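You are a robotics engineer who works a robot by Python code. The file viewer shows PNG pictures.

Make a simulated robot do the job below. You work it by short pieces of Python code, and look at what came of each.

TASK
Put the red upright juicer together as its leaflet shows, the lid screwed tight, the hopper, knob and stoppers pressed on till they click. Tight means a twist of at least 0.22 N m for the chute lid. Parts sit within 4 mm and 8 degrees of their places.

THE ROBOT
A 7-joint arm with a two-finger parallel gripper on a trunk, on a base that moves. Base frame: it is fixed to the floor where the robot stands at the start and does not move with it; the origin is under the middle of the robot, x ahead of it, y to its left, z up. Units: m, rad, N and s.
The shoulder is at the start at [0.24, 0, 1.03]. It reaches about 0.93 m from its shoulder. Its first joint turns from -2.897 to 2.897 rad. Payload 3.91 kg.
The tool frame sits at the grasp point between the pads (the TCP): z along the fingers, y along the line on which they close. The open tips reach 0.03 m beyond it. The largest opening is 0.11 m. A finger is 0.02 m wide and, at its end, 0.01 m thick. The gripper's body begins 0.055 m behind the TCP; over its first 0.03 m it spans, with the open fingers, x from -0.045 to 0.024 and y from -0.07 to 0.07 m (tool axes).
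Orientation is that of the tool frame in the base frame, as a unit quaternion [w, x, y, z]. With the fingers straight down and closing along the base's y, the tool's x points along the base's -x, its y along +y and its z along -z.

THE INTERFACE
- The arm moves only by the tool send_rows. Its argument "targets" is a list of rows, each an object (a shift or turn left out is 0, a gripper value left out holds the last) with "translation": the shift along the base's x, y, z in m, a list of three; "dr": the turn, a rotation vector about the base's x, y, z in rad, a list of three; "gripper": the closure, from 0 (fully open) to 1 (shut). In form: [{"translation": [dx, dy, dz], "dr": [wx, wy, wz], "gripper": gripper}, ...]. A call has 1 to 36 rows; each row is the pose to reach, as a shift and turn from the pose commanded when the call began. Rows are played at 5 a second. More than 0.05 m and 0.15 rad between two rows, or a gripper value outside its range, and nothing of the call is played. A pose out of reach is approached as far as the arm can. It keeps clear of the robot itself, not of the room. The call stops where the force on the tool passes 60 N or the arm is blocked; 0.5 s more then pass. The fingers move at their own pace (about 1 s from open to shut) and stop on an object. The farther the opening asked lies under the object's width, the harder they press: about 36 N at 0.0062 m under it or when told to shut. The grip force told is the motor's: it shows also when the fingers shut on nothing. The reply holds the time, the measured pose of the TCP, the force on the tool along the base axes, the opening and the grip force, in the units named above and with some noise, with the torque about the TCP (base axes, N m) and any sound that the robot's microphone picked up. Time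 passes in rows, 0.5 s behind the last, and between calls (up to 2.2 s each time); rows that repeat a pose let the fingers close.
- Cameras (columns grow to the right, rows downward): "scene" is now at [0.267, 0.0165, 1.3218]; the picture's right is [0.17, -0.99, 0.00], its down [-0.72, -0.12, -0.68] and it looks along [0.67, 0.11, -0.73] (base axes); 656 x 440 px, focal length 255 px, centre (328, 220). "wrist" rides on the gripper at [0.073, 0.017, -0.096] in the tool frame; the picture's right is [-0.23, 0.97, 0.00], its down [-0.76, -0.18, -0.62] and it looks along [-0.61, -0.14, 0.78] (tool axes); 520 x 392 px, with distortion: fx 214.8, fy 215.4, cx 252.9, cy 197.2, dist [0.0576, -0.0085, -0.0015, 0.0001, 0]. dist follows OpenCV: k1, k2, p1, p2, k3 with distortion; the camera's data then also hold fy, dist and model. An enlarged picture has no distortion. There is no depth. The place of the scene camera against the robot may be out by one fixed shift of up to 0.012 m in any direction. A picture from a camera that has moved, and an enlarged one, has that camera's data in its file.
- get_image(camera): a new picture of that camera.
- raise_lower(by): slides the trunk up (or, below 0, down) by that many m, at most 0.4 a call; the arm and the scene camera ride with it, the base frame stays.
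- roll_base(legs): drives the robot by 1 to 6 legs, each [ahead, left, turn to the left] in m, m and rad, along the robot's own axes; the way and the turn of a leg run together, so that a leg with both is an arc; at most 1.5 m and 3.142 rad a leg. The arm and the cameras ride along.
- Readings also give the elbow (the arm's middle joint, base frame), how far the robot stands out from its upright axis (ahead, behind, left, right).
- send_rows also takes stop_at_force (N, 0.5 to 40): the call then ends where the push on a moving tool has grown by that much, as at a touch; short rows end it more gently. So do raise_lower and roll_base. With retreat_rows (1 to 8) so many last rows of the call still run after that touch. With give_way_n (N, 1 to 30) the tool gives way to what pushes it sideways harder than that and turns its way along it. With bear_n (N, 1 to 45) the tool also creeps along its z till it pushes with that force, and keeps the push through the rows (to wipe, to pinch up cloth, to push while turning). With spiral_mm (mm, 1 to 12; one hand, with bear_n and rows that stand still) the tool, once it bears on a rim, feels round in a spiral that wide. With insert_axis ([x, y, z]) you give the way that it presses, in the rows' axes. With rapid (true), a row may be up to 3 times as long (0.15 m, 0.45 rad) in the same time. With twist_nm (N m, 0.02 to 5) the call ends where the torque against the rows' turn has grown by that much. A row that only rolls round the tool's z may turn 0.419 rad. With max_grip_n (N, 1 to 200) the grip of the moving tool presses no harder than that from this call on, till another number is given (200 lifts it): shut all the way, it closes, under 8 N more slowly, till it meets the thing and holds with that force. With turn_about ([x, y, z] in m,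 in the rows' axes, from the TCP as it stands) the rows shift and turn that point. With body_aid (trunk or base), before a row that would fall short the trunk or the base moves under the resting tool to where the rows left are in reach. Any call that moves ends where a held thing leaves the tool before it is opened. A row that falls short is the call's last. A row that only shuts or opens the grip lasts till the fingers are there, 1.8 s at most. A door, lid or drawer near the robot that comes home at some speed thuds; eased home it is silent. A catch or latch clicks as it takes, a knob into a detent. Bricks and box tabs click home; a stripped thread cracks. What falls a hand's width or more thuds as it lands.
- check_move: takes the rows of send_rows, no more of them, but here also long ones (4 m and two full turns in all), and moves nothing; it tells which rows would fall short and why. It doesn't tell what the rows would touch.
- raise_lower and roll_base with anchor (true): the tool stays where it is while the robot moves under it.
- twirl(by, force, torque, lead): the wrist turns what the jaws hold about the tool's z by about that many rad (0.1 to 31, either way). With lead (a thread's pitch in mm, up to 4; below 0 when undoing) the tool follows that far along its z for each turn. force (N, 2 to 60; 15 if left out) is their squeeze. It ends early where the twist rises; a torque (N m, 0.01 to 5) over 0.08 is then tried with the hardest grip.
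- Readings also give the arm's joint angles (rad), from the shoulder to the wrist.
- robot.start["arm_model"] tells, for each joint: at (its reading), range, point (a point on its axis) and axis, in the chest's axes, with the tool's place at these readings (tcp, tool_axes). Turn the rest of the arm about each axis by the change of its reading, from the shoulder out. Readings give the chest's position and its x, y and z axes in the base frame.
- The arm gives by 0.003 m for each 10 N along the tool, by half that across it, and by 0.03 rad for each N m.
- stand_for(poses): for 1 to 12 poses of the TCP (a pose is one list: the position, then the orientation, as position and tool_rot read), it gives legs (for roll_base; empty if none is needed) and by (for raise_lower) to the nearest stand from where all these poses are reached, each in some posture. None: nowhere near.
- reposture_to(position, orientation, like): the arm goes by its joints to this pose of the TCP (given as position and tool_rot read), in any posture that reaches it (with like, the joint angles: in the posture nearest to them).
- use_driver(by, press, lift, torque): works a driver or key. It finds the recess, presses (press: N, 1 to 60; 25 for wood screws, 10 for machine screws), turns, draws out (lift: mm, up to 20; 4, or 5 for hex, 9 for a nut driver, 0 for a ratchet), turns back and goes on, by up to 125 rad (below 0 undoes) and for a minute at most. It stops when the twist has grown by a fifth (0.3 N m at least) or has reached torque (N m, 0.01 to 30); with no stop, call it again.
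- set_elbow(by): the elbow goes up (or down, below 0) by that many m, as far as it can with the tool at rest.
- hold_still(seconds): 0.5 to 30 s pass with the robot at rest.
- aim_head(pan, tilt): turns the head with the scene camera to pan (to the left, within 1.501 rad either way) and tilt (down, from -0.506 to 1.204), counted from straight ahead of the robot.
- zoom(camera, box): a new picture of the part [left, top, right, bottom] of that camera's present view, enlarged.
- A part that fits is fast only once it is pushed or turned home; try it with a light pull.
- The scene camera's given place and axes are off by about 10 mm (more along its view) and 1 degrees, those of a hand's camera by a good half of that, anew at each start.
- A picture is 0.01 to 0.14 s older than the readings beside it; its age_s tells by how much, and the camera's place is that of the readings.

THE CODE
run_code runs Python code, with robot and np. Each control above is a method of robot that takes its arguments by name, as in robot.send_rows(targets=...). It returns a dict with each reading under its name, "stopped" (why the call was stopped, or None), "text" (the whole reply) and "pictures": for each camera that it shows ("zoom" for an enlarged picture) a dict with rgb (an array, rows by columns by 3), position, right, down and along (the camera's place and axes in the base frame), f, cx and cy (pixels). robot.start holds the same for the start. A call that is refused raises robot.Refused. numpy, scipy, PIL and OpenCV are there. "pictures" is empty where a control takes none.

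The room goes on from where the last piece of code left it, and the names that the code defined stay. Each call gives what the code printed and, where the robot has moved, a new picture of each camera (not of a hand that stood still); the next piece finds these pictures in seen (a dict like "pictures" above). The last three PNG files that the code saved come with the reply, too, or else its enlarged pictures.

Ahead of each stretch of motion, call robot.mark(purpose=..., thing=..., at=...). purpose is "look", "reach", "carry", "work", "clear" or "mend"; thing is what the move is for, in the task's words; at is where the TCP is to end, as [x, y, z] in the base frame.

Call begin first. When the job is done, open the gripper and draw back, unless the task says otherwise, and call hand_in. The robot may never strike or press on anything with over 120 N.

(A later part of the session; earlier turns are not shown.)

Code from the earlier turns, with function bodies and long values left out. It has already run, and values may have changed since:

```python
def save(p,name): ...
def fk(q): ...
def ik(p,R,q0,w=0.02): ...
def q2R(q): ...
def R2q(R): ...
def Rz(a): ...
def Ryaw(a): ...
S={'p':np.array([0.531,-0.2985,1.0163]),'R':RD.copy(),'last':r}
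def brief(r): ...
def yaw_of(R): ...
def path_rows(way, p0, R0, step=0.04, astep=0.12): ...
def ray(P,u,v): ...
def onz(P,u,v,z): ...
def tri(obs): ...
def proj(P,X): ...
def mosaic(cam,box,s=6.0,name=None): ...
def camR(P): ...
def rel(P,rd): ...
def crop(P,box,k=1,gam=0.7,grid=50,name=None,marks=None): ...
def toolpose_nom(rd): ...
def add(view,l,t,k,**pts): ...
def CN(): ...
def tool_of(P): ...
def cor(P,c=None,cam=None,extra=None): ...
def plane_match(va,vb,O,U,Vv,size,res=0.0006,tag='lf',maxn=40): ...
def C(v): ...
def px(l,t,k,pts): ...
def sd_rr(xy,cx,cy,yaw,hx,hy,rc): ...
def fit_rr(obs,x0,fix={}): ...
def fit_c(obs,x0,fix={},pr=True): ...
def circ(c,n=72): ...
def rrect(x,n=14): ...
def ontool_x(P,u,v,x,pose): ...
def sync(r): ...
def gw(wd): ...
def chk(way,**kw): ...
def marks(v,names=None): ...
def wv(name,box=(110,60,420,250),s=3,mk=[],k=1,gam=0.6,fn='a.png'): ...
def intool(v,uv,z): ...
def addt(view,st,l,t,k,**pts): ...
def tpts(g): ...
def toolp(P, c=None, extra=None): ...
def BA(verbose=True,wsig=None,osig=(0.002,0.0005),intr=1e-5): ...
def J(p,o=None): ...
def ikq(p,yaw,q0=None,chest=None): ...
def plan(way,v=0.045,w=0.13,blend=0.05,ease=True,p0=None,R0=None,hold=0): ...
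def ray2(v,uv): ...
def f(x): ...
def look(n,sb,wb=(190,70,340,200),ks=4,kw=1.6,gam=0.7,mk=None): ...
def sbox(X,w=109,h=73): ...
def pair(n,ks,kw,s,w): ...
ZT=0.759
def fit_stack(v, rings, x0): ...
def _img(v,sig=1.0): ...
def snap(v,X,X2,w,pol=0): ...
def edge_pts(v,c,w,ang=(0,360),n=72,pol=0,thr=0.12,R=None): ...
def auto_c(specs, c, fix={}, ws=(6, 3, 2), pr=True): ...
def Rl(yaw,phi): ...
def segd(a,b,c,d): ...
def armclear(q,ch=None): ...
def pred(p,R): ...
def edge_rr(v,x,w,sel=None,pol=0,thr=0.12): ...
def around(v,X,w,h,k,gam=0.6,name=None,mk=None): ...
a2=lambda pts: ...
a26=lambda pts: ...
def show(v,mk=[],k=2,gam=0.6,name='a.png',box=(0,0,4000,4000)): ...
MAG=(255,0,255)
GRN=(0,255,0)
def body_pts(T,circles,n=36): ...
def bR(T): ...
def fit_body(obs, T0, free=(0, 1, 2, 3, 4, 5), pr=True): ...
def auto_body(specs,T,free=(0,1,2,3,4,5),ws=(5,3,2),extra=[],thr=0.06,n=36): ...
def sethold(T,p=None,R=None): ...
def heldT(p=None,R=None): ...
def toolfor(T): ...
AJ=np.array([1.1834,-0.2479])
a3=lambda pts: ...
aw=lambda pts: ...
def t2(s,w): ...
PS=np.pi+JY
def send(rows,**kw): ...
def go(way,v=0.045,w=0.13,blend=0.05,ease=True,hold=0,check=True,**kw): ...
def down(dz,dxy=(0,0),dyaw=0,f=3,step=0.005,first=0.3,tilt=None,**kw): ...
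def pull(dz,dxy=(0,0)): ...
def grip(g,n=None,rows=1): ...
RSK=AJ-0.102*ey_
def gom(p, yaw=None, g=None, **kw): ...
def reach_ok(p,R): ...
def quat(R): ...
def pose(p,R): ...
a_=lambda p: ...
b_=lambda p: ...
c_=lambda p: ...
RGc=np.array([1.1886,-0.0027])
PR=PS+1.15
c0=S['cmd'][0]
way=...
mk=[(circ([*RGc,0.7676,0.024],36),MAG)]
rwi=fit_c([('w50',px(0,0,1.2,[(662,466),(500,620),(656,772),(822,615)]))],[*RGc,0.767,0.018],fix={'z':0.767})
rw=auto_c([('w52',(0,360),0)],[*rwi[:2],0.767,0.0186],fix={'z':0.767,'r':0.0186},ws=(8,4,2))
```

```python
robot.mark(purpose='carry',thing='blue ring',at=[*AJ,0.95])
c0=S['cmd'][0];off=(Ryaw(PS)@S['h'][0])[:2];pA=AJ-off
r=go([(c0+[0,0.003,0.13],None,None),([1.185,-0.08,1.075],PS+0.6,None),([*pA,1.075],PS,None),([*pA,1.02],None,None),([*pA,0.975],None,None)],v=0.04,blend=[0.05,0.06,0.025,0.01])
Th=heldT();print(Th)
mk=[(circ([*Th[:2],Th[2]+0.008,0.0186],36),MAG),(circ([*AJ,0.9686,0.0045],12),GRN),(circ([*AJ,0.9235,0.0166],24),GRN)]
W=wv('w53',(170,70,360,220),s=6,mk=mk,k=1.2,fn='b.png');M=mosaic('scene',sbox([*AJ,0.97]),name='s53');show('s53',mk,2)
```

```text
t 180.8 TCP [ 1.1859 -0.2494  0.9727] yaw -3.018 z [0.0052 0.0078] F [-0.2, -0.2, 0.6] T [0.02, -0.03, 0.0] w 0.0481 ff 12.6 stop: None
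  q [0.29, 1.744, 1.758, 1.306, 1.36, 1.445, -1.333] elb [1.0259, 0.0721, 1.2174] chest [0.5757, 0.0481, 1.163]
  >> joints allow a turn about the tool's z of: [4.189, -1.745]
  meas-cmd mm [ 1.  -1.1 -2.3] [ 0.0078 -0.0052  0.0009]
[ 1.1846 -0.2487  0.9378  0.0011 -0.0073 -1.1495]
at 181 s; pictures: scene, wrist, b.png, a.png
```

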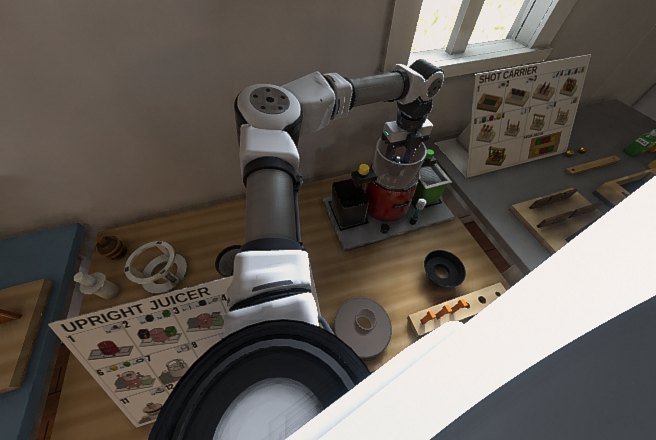

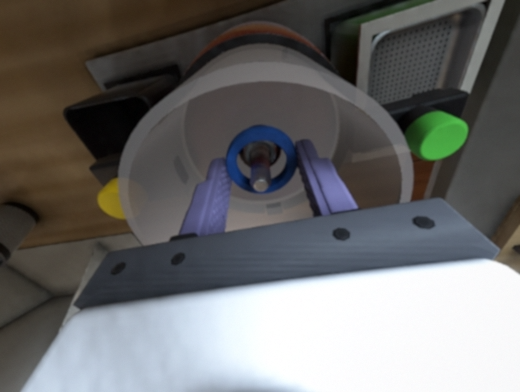

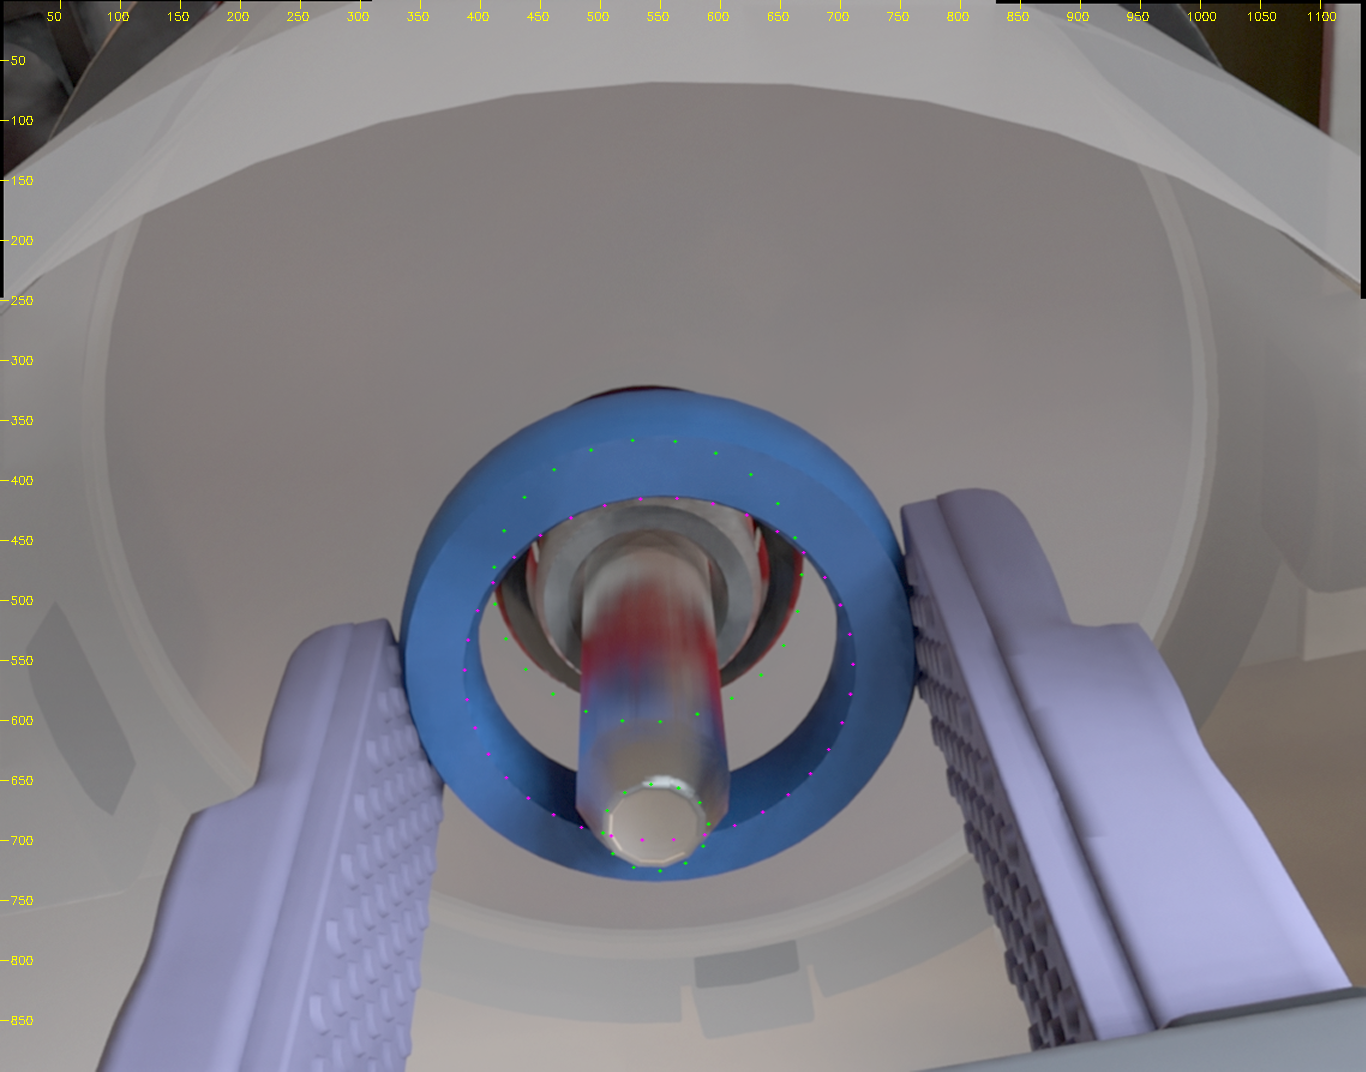

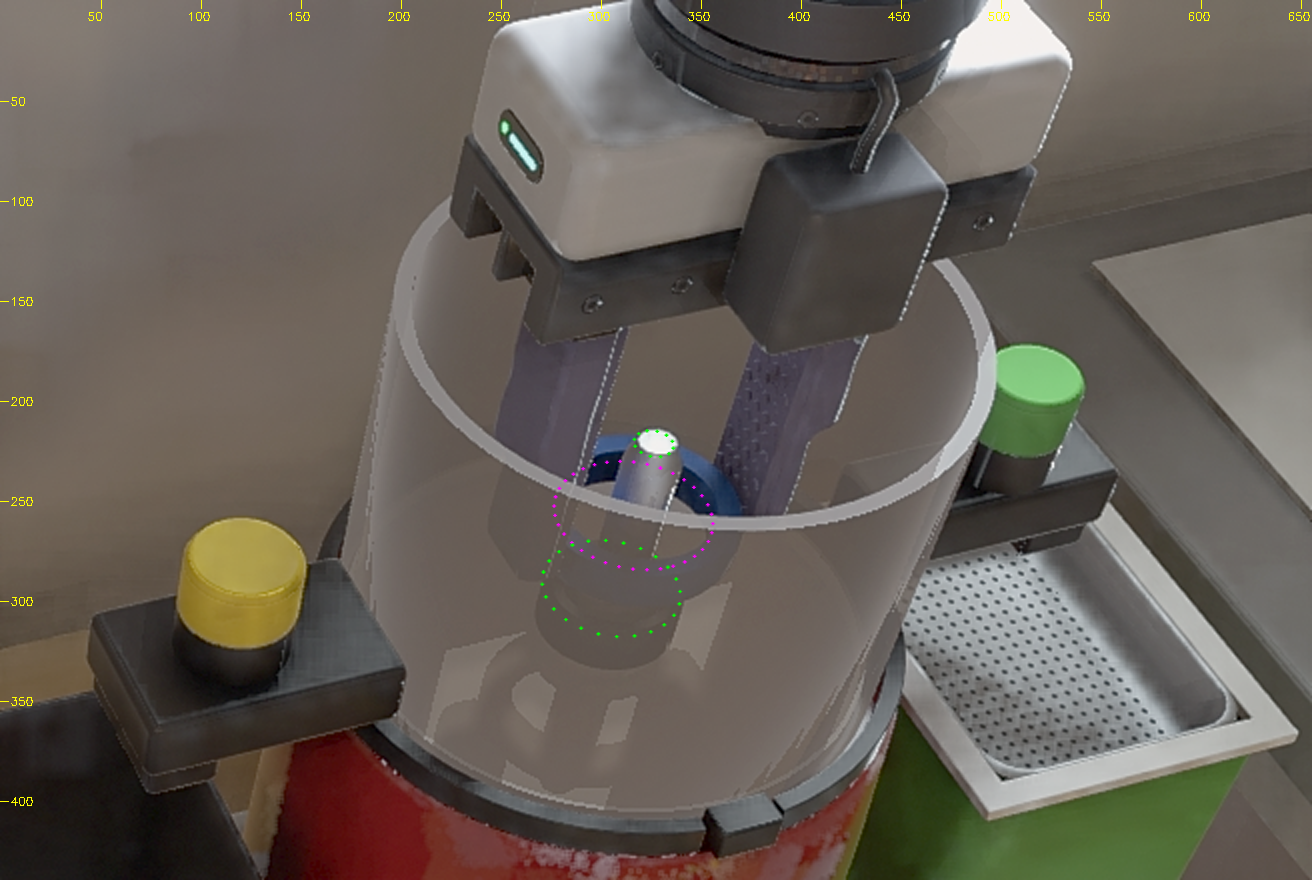

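```python
hb=fit_c([('w53',px(0,0,1.2,[(498,610),(535,662),(578,688),(725,683),(778,630),(803,560)]))],[*AJ,0.9215,0.0166],fix={'z':0.9215})
d_=hb[:2]-Th[:2];print(d_)
r=down(0.0255,d_,f=3,step=0.004,first=0.3)
Th=heldT();print(Th)
W=wv('w54',(170,70,360,220),s=6,k=1.2,fn='b.png');M=mosaic('scene',sbox([*AJ,0.97]),name='s54');show('s54',[(circ([*AJ,0.9215,0.024],36),MAG)],2)
```

```text
{'cx': 1.1852, 'cy': -0.2479, 'z': 0.9215, 'r': 0.017} res [ 0.   0.  -0.1  0.2 -0.2  0. ]
[0.0006 0.0008]
t 182.5 TCP [ 1.1851 -0.2476  0.9494] yaw -3.018 z [0.0054 0.0086] F [0.1, 0.1, 1.1] T [0.01, -0.03, 0.0] w 0.048 ff 13.1 stop: None
  q [0.29, 1.71, 1.782, 1.311, 1.386, 1.41, -1.339] elb [1.0268, 0.0768, 1.2049] chest [0.5755, 0.0481, 1.163]
  >> joints allow a turn about the tool's z of: [4.189, -1.745]
  meas-cmd mm [-0.6 -0.1 -0.1] [ 0.0086 -0.0054  0.0011]
[ 1.1837 -0.2469  0.9145  0.002  -0.0075 -1.1493]
at 183 s; pictures: scene, wrist, b.png, a.png
```

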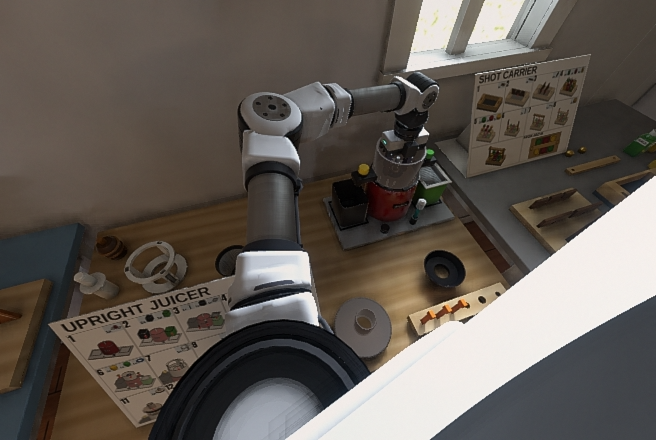

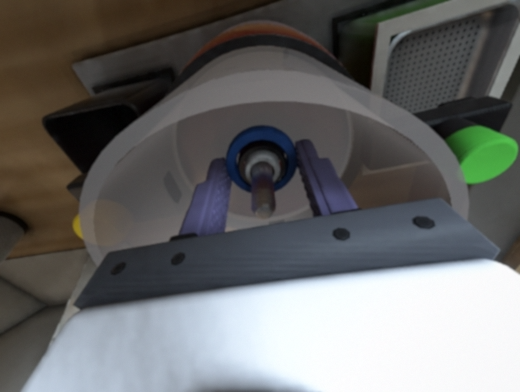

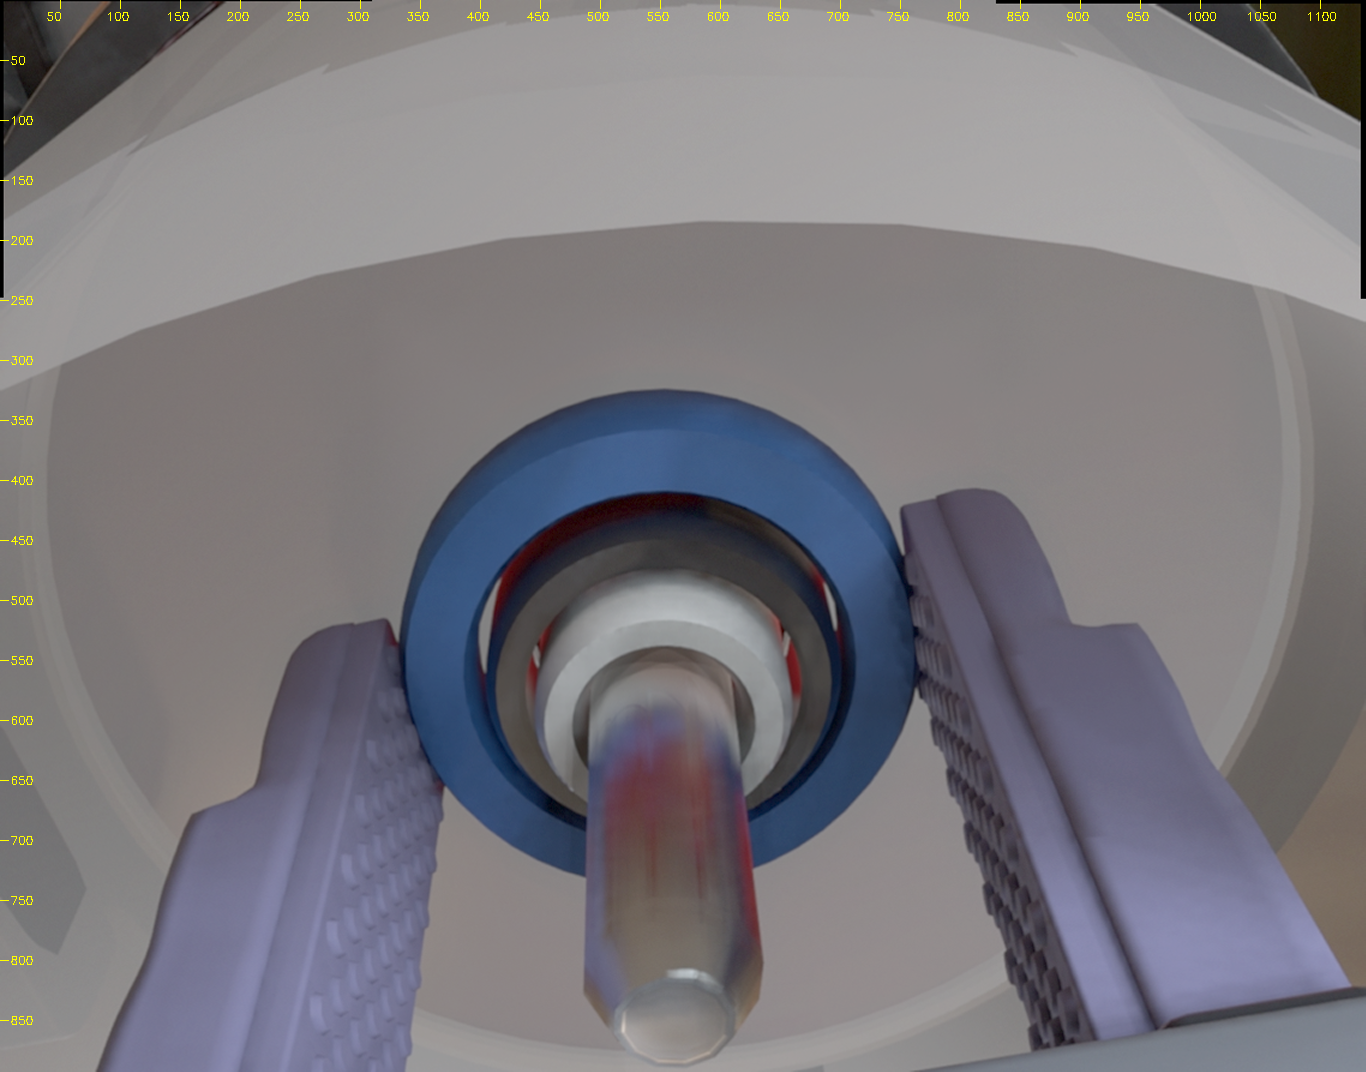

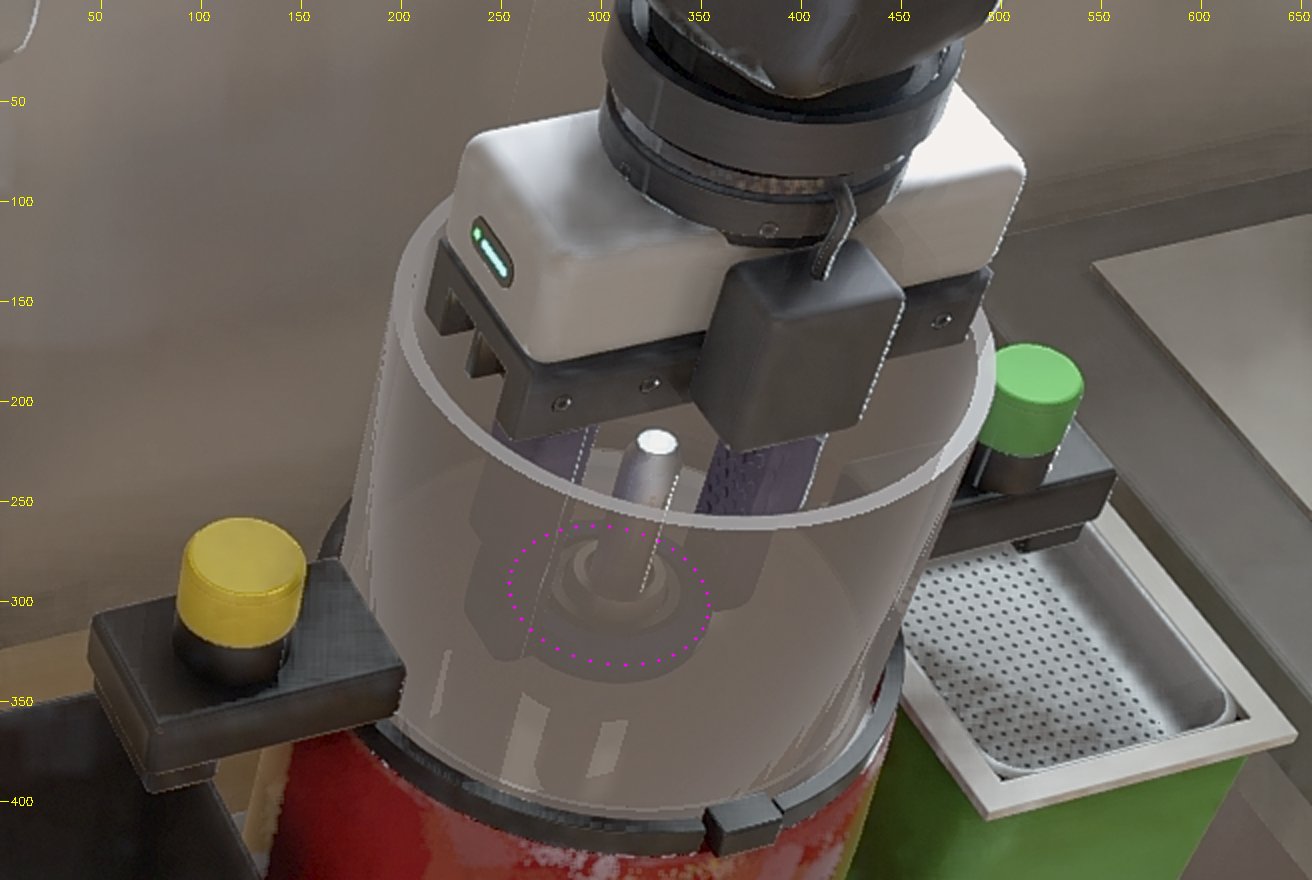

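```python
robot.mark(purpose='clear',thing='blue ring',at=[*AJ,1.06])
r=grip(gw(0.06))
W=wv('w55',(170,70,360,220),s=6,k=1.0,fn='b.png');M=mosaic('scene',sbox([*AJ,0.97]),name='s55');show('s55',[(circ([*AJ,0.9215,0.024],36),MAG)],2)
FC=np.array([1.063,0.4471]);FY=-0.267;PF=np.pi+FY
for z in (0.95,0.885,0.849): print(z,pred([*FC,z],Ryaw(PF)))
print('strainer',pred([1.0166,0.2293,0.87],Ryaw(PS)))
c0=S['cmd'][0]
way=[(c0+[0,0,0.125],None,None),([1.09,0.3,1.04],PF,None),([*FC,0.97],None,None),([*FC,0.885],None,None)]
chk(way)
```

```text
t 183.5 TCP [ 1.186  -0.2487  0.9482] yaw -3.019 z [-0.0033  0.0109] F [0.1, -0.3, 0.3] T [-0.02, -0.01, 0.01] w 0.0599 ff 0.0 stop: None
  q [0.293, 1.707, 1.782, 1.302, 1.381, 1.417, -1.333] elb [1.0284, 0.0695, 1.2048] chest [0.5756, 0.0481, 1.163]
  >> mean force: [0.04, -0.14, 0.51]
  >> joints allow a turn about the tool's z of: [4.189, -1.745]
0.95 (array([-1.21,  1.75,  1.76,  1.67,  1.41,  1.37,  0.19]), {'elbow': array([0.707, 0.438, 1.22 ]), 'upper': np.float64(0.268), 'fore': np.float64(0.169), 'elb': np.float64(0.252), 'wrist': np.float64(0.208)})
0.885 (array([-1.17,  1.71,  1.89,  1.65,  1.45,  1.24,  0.19]), {'elbow': array([0.719, 0.439, 1.202]), 'upper': np.float64(0.26), 'fore': np.float64(0.128), 'elb': np.float64(0.23), 'wrist': np.float64(0.198)})
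0.849 (array([-1.14,  1.68,  1.96,  1.62,  1.47,  1.18,  0.18]), {'elbow': array([0.728, 0.439, 1.189]), 'upper': np.float64(0.247), 'fore': np.float64(0.106), 'elb': np.float64(0.215), 'wrist': np.float64(0.198)})
strainer (array([-1.05,  1.83,  1.98,  2.21,  1.6 ,  1.1 , -0.88]), {'elbow': array([0.761, 0.424, 1.24 ]), 'upper': np.float64(0.26), 'fore': np.float64(0.122), 'elb': np.float64(0.241), 'wrist': np.float64(0.132)})
22 rows: every row is in reach
at 184 s; pictures: scene, wrist, b.png, a.png
```

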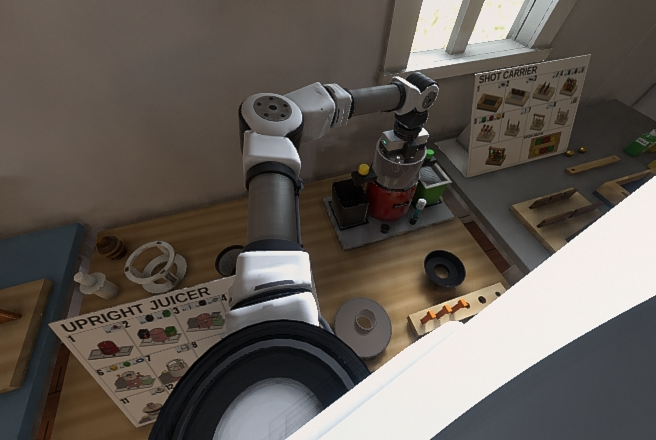

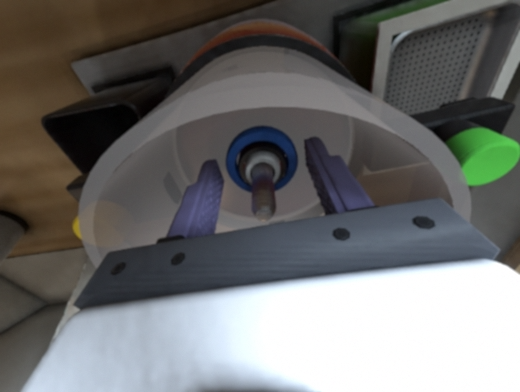

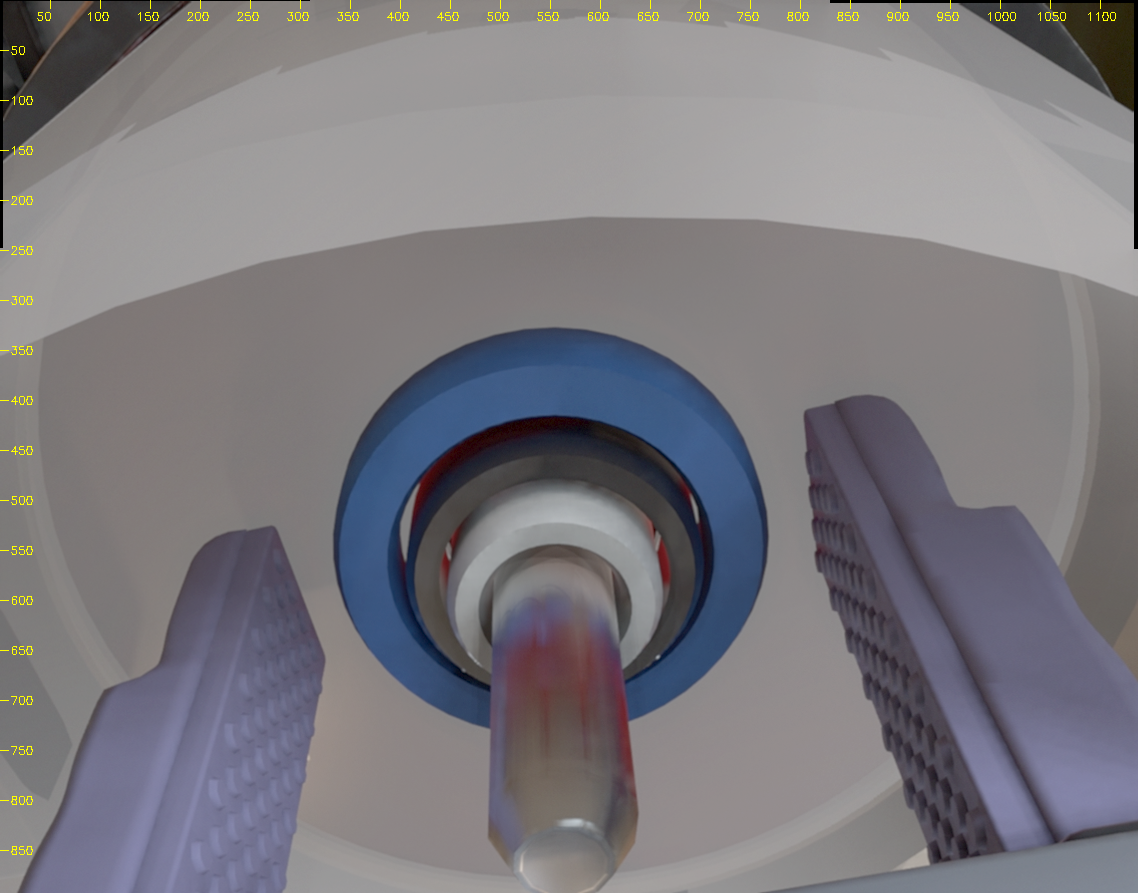

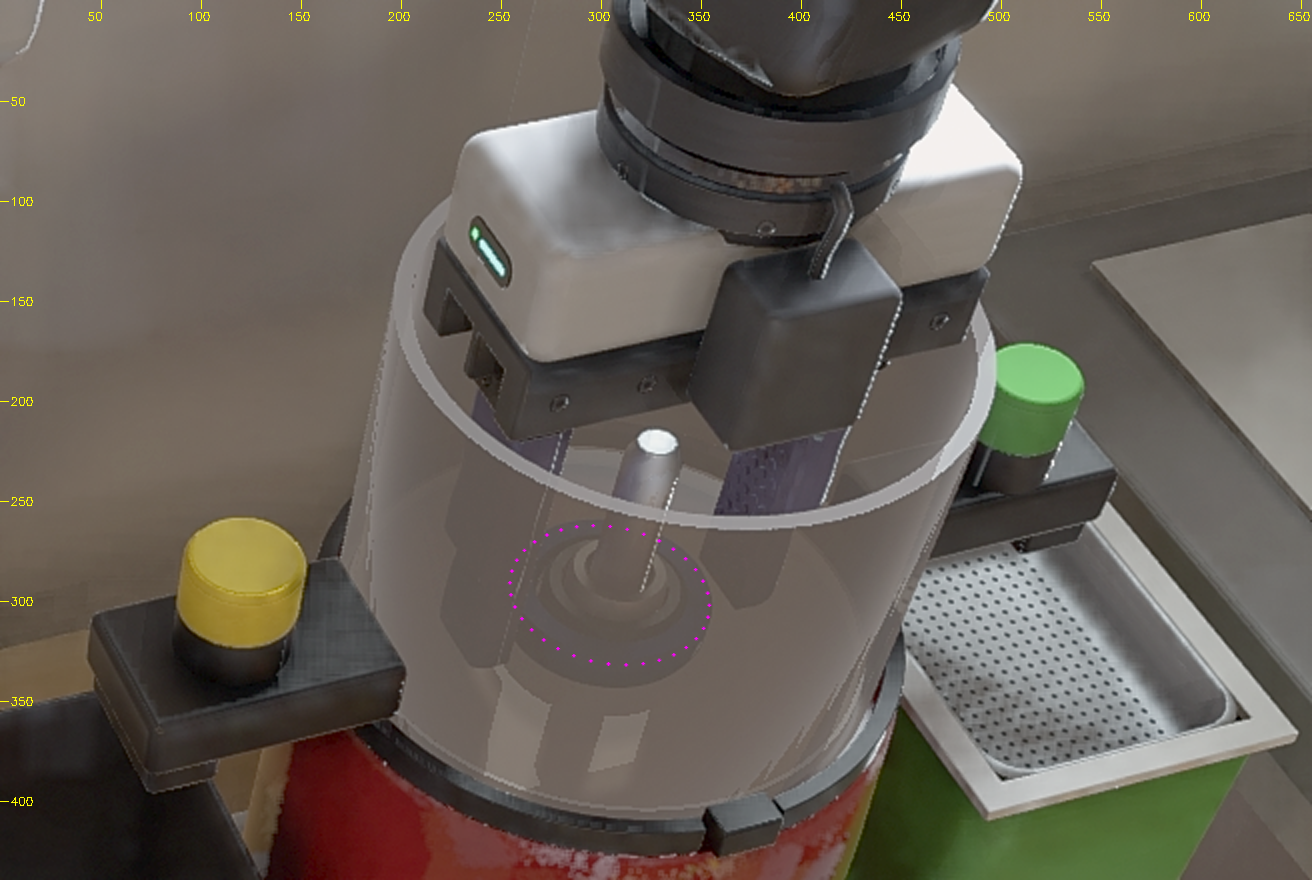

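```python
robot.mark(purpose='reach',thing='wiper frame',at=[*FC,0.849])
r=go(way,blend=[0.03,0.08,0.04])
print(armclear(S['last']['joint angles']))
fTop=(0,0,0.0782,0.0594);fTopI=(0,0,0.0782,0.0485);fBot=(0,0,0.0067,0.0606);fBotI=(0,0,0.0067,0.0358)
def slots(T,z=0.0782):
    out=[]
    for k in range(3):
        a=k*2*np.pi/3;e=np.array([np.cos(a),np.sin(a),0]);t=np.array([-np.sin(a),np.cos(a),0])
        out+=[(0.0545+i*0.0043)*e+j*0.0064*t+[0,0,z] for i in(-1,1) for j in(-1,1)]
    return np.array(out)@bR(T).T+T[:3]
TF=np.array([*FC,ZT,0,0,FY]);mk=[(body_pts(TF,[fTop,fTopI,fBotI]),MAG),(slots(TF),GRN)]
W=wv('w56',(130,30,400,250),s=4,mk=mk,k=1.4,fn='b.png');M=mosaic('scene',sbox([*FC,0.83]),name='s56');show('s56',mk,2)
```

```text
t 188.3 TCP [1.064  0.4463 0.8829] yaw 2.877 z [-0.0016  0.0023] F [0.3, 0.6, 0.5] T [-0.04, -0.03, -0.01] w 0.0599 ff 0.1 stop: None
  q [-1.204, 1.546, 1.74, 1.644, 1.611, 1.405, 0.175] elb [0.7085, 0.4442, 1.1479] chest [0.5757, 0.0481, 1.1631]
  >> joints allow a turn about the tool's z of: [2.793, -3.142]
  meas-cmd mm [ 1.  -0.8 -2.1] [0.0023 0.0016 0.0024]
{'elbow': array([0.708, 0.442, 1.148]), 'upper': np.float64(0.231), 'fore': np.float64(0.097), 'elb': np.float64(0.2), 'wrist': np.float64(0.2)}
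at 188 s; pictures: scene, wrist, b.png, a.png
```

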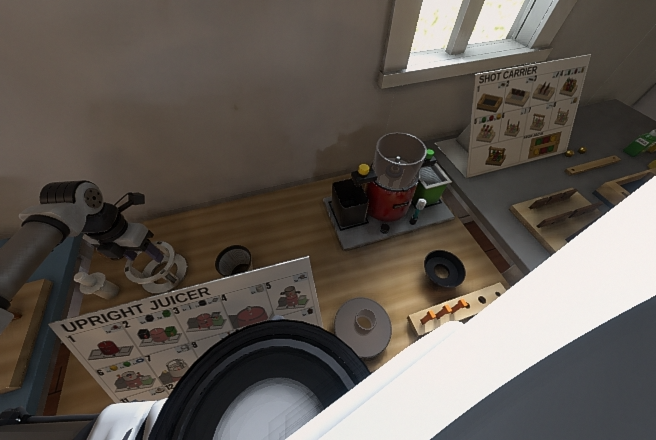

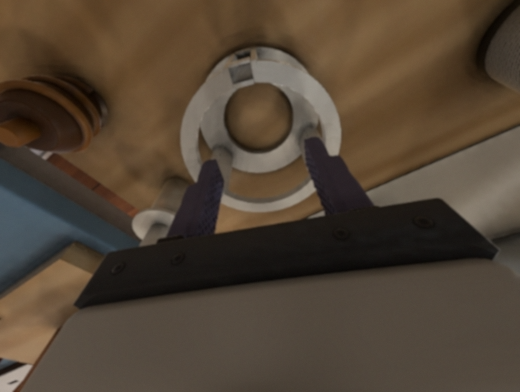

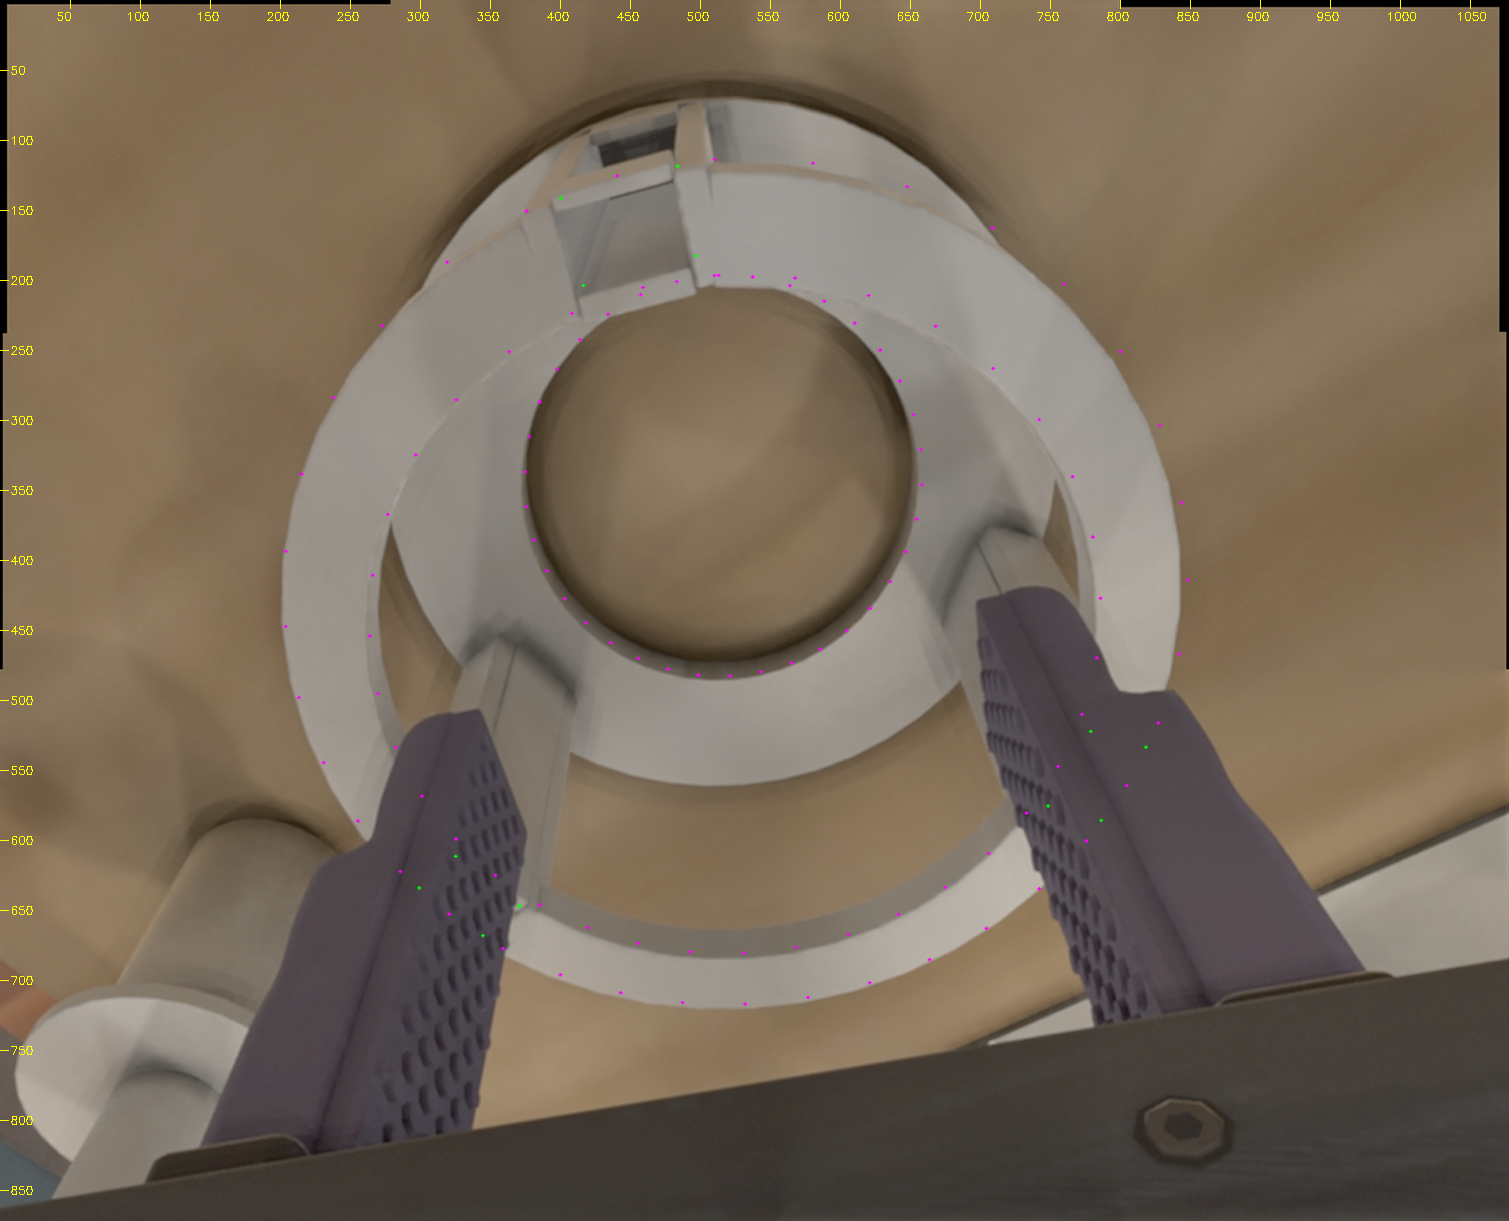

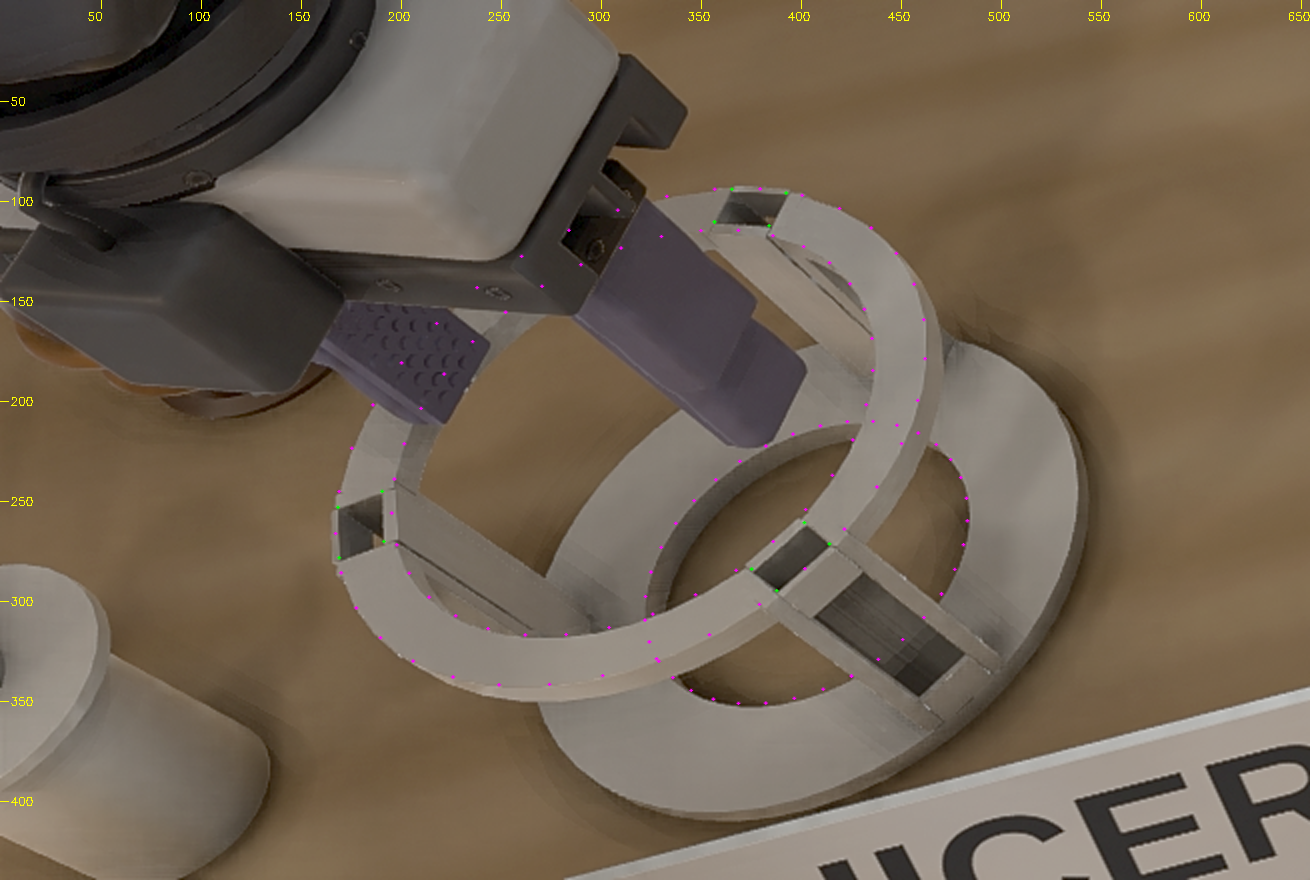

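```python
mosaic('wrist',[0,40,190,260],s=4,name='w56b')
TFw=auto_body([('w56',fTop,(60,110),-1),('w56',fTop,(250,320),-1),('w56',fTop,(150,205),-1),('w56',fTopI,(150,205),1),('w56',fBotI,(0,360),0)],TF,free=(0,1),ws=(8,4,2))
r=sync(robot.set_elbow(by=0.07));print(armclear(S['last']['joint angles']));print(pred([*FC,0.849],Ryaw(PF)))
```

```text
T [ 1.0624  0.4481  0.759   0.      0.     -0.267 ] rms [(0.11, 32), (0.13, 33), (0.11, 36), (0.1, 36), (0.2, 34)]
t 189.4 TCP [1.0637 0.4462 0.8826] yaw 2.877 z [-0.0012  0.002 ] F [0.5, 1.0, 0.2] T [0.0, -0.01, -0.01] w 0.0599 ff 0.0 stop: None
  q [-1.148, 1.744, 1.943, 1.644, 1.417, 1.192, 0.185] elb [0.725, 0.4391, 1.2158] chest [0.5758, 0.0485, 1.1665]
{'elbow': array([0.726, 0.437, 1.216]), 'upper': np.float64(0.265), 'fore': np.float64(0.135), 'elb': np.float64(0.237), 'wrist': np.float64(0.2)}
(array([-1.13,  1.69,  1.99,  1.62,  1.46,  1.15,  0.19]), {'elbow': array([0.731, 0.439, 1.196]), 'upper': np.float64(0.25), 'fore': np.float64(0.11), 'elb': np.float64(0.219), 'wrist': np.float64(0.198)})
at 189 s; pictures: scene, wrist, 1180_zoom.png, 1181_zoom.png, 1182_zoom.png
```

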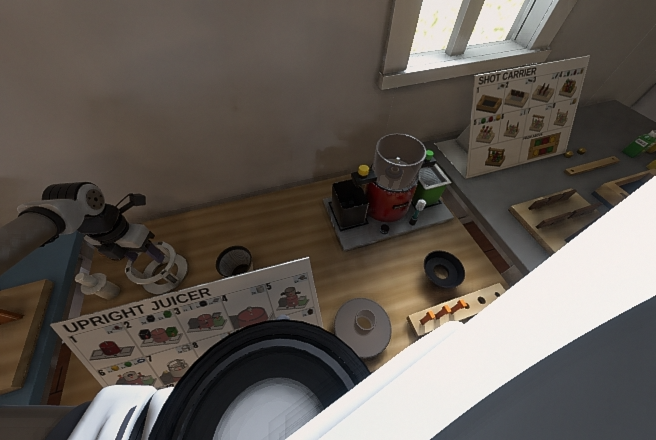

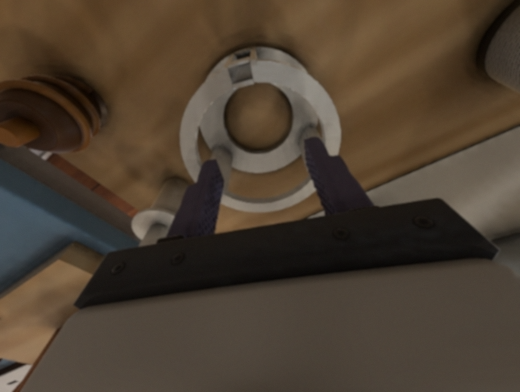

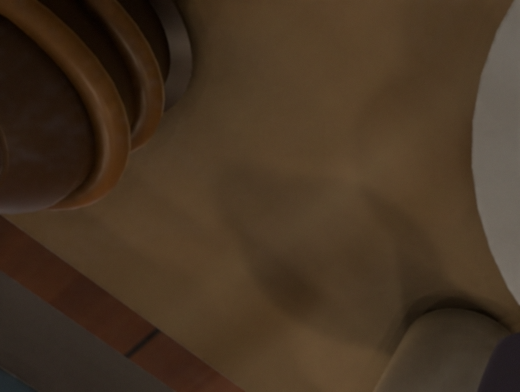

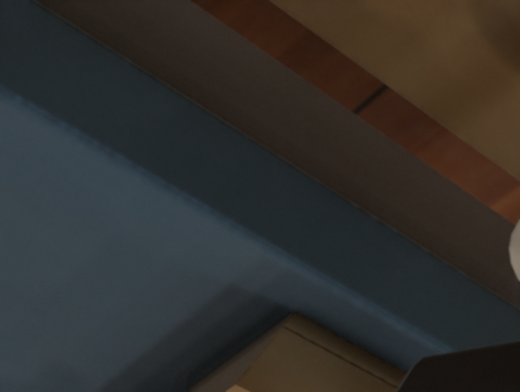

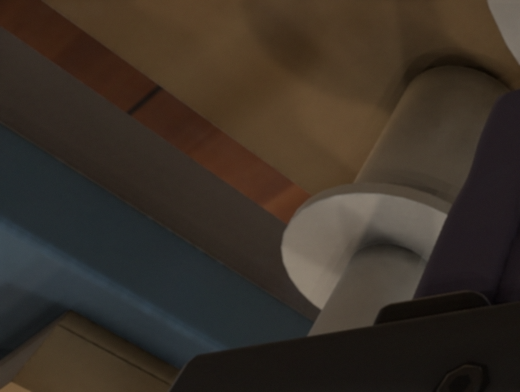

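```python
r=gom([TFw[0],TFw[1],0.8495],PF,gw(0.068),v=0.018)
print(armclear(S['last']['joint angles']))
r=grip(gw(0.084),25,rows=2)
mk=[(body_pts(TFw,[fTop,fTopI,fBotI]),MAG),(slots(TFw),GRN)]
W=wv('w57',(120,40,410,250),s=4,mk=mk,k=1.3,fn='b.png');M=mosaic('scene',sbox([*FC,0.83]),name='s57');show('s57',mk,2)
```

```text
t 190.4 TCP [1.0613 0.4489 0.8506] yaw 2.879 z [0.0001 0.0031] F [0.7, -0.5, 0.2] T [0.01, 0.01, 0.01] w 0.0679 ff 0.1 stop: None
  q [-1.136, 1.695, 1.984, 1.62, 1.459, 1.155, 0.187] elb [0.729, 0.4346, 1.197] chest [0.5757, 0.0482, 1.1665]
  >> joints allow a turn about the tool's z of: [2.793, -3.316]
  meas-cmd mm [-0.4 -0.1 -1.3] [ 0.0031 -0.0001  0.0043]
{'elbow': array([0.73 , 0.438, 1.197]), 'upper': np.float64(0.251), 'fore': np.float64(0.111), 'elb': np.float64(0.22), 'wrist': np.float64(0.198)}
t 195.8 TCP [1.0613 0.449  0.8505] yaw 2.879 z [0.0004 0.004 ] F [-0.4, -0.7, 0.2] T [0.06, 0.0, -0.03] w 0.0781 ff 0.1 stop: None
  q [-1.136, 1.696, 1.984, 1.62, 1.459, 1.154, 0.187] elb [0.7274, 0.4389, 1.1966] chest [0.5758, 0.0483, 1.1665]
  >> mean force: [-0.18, -0.04, -0.08]
  >> joints allow a turn about the tool's z of: [2.793, -3.316]
at 206 s; pictures: scene, wrist, b.png, a.png
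```

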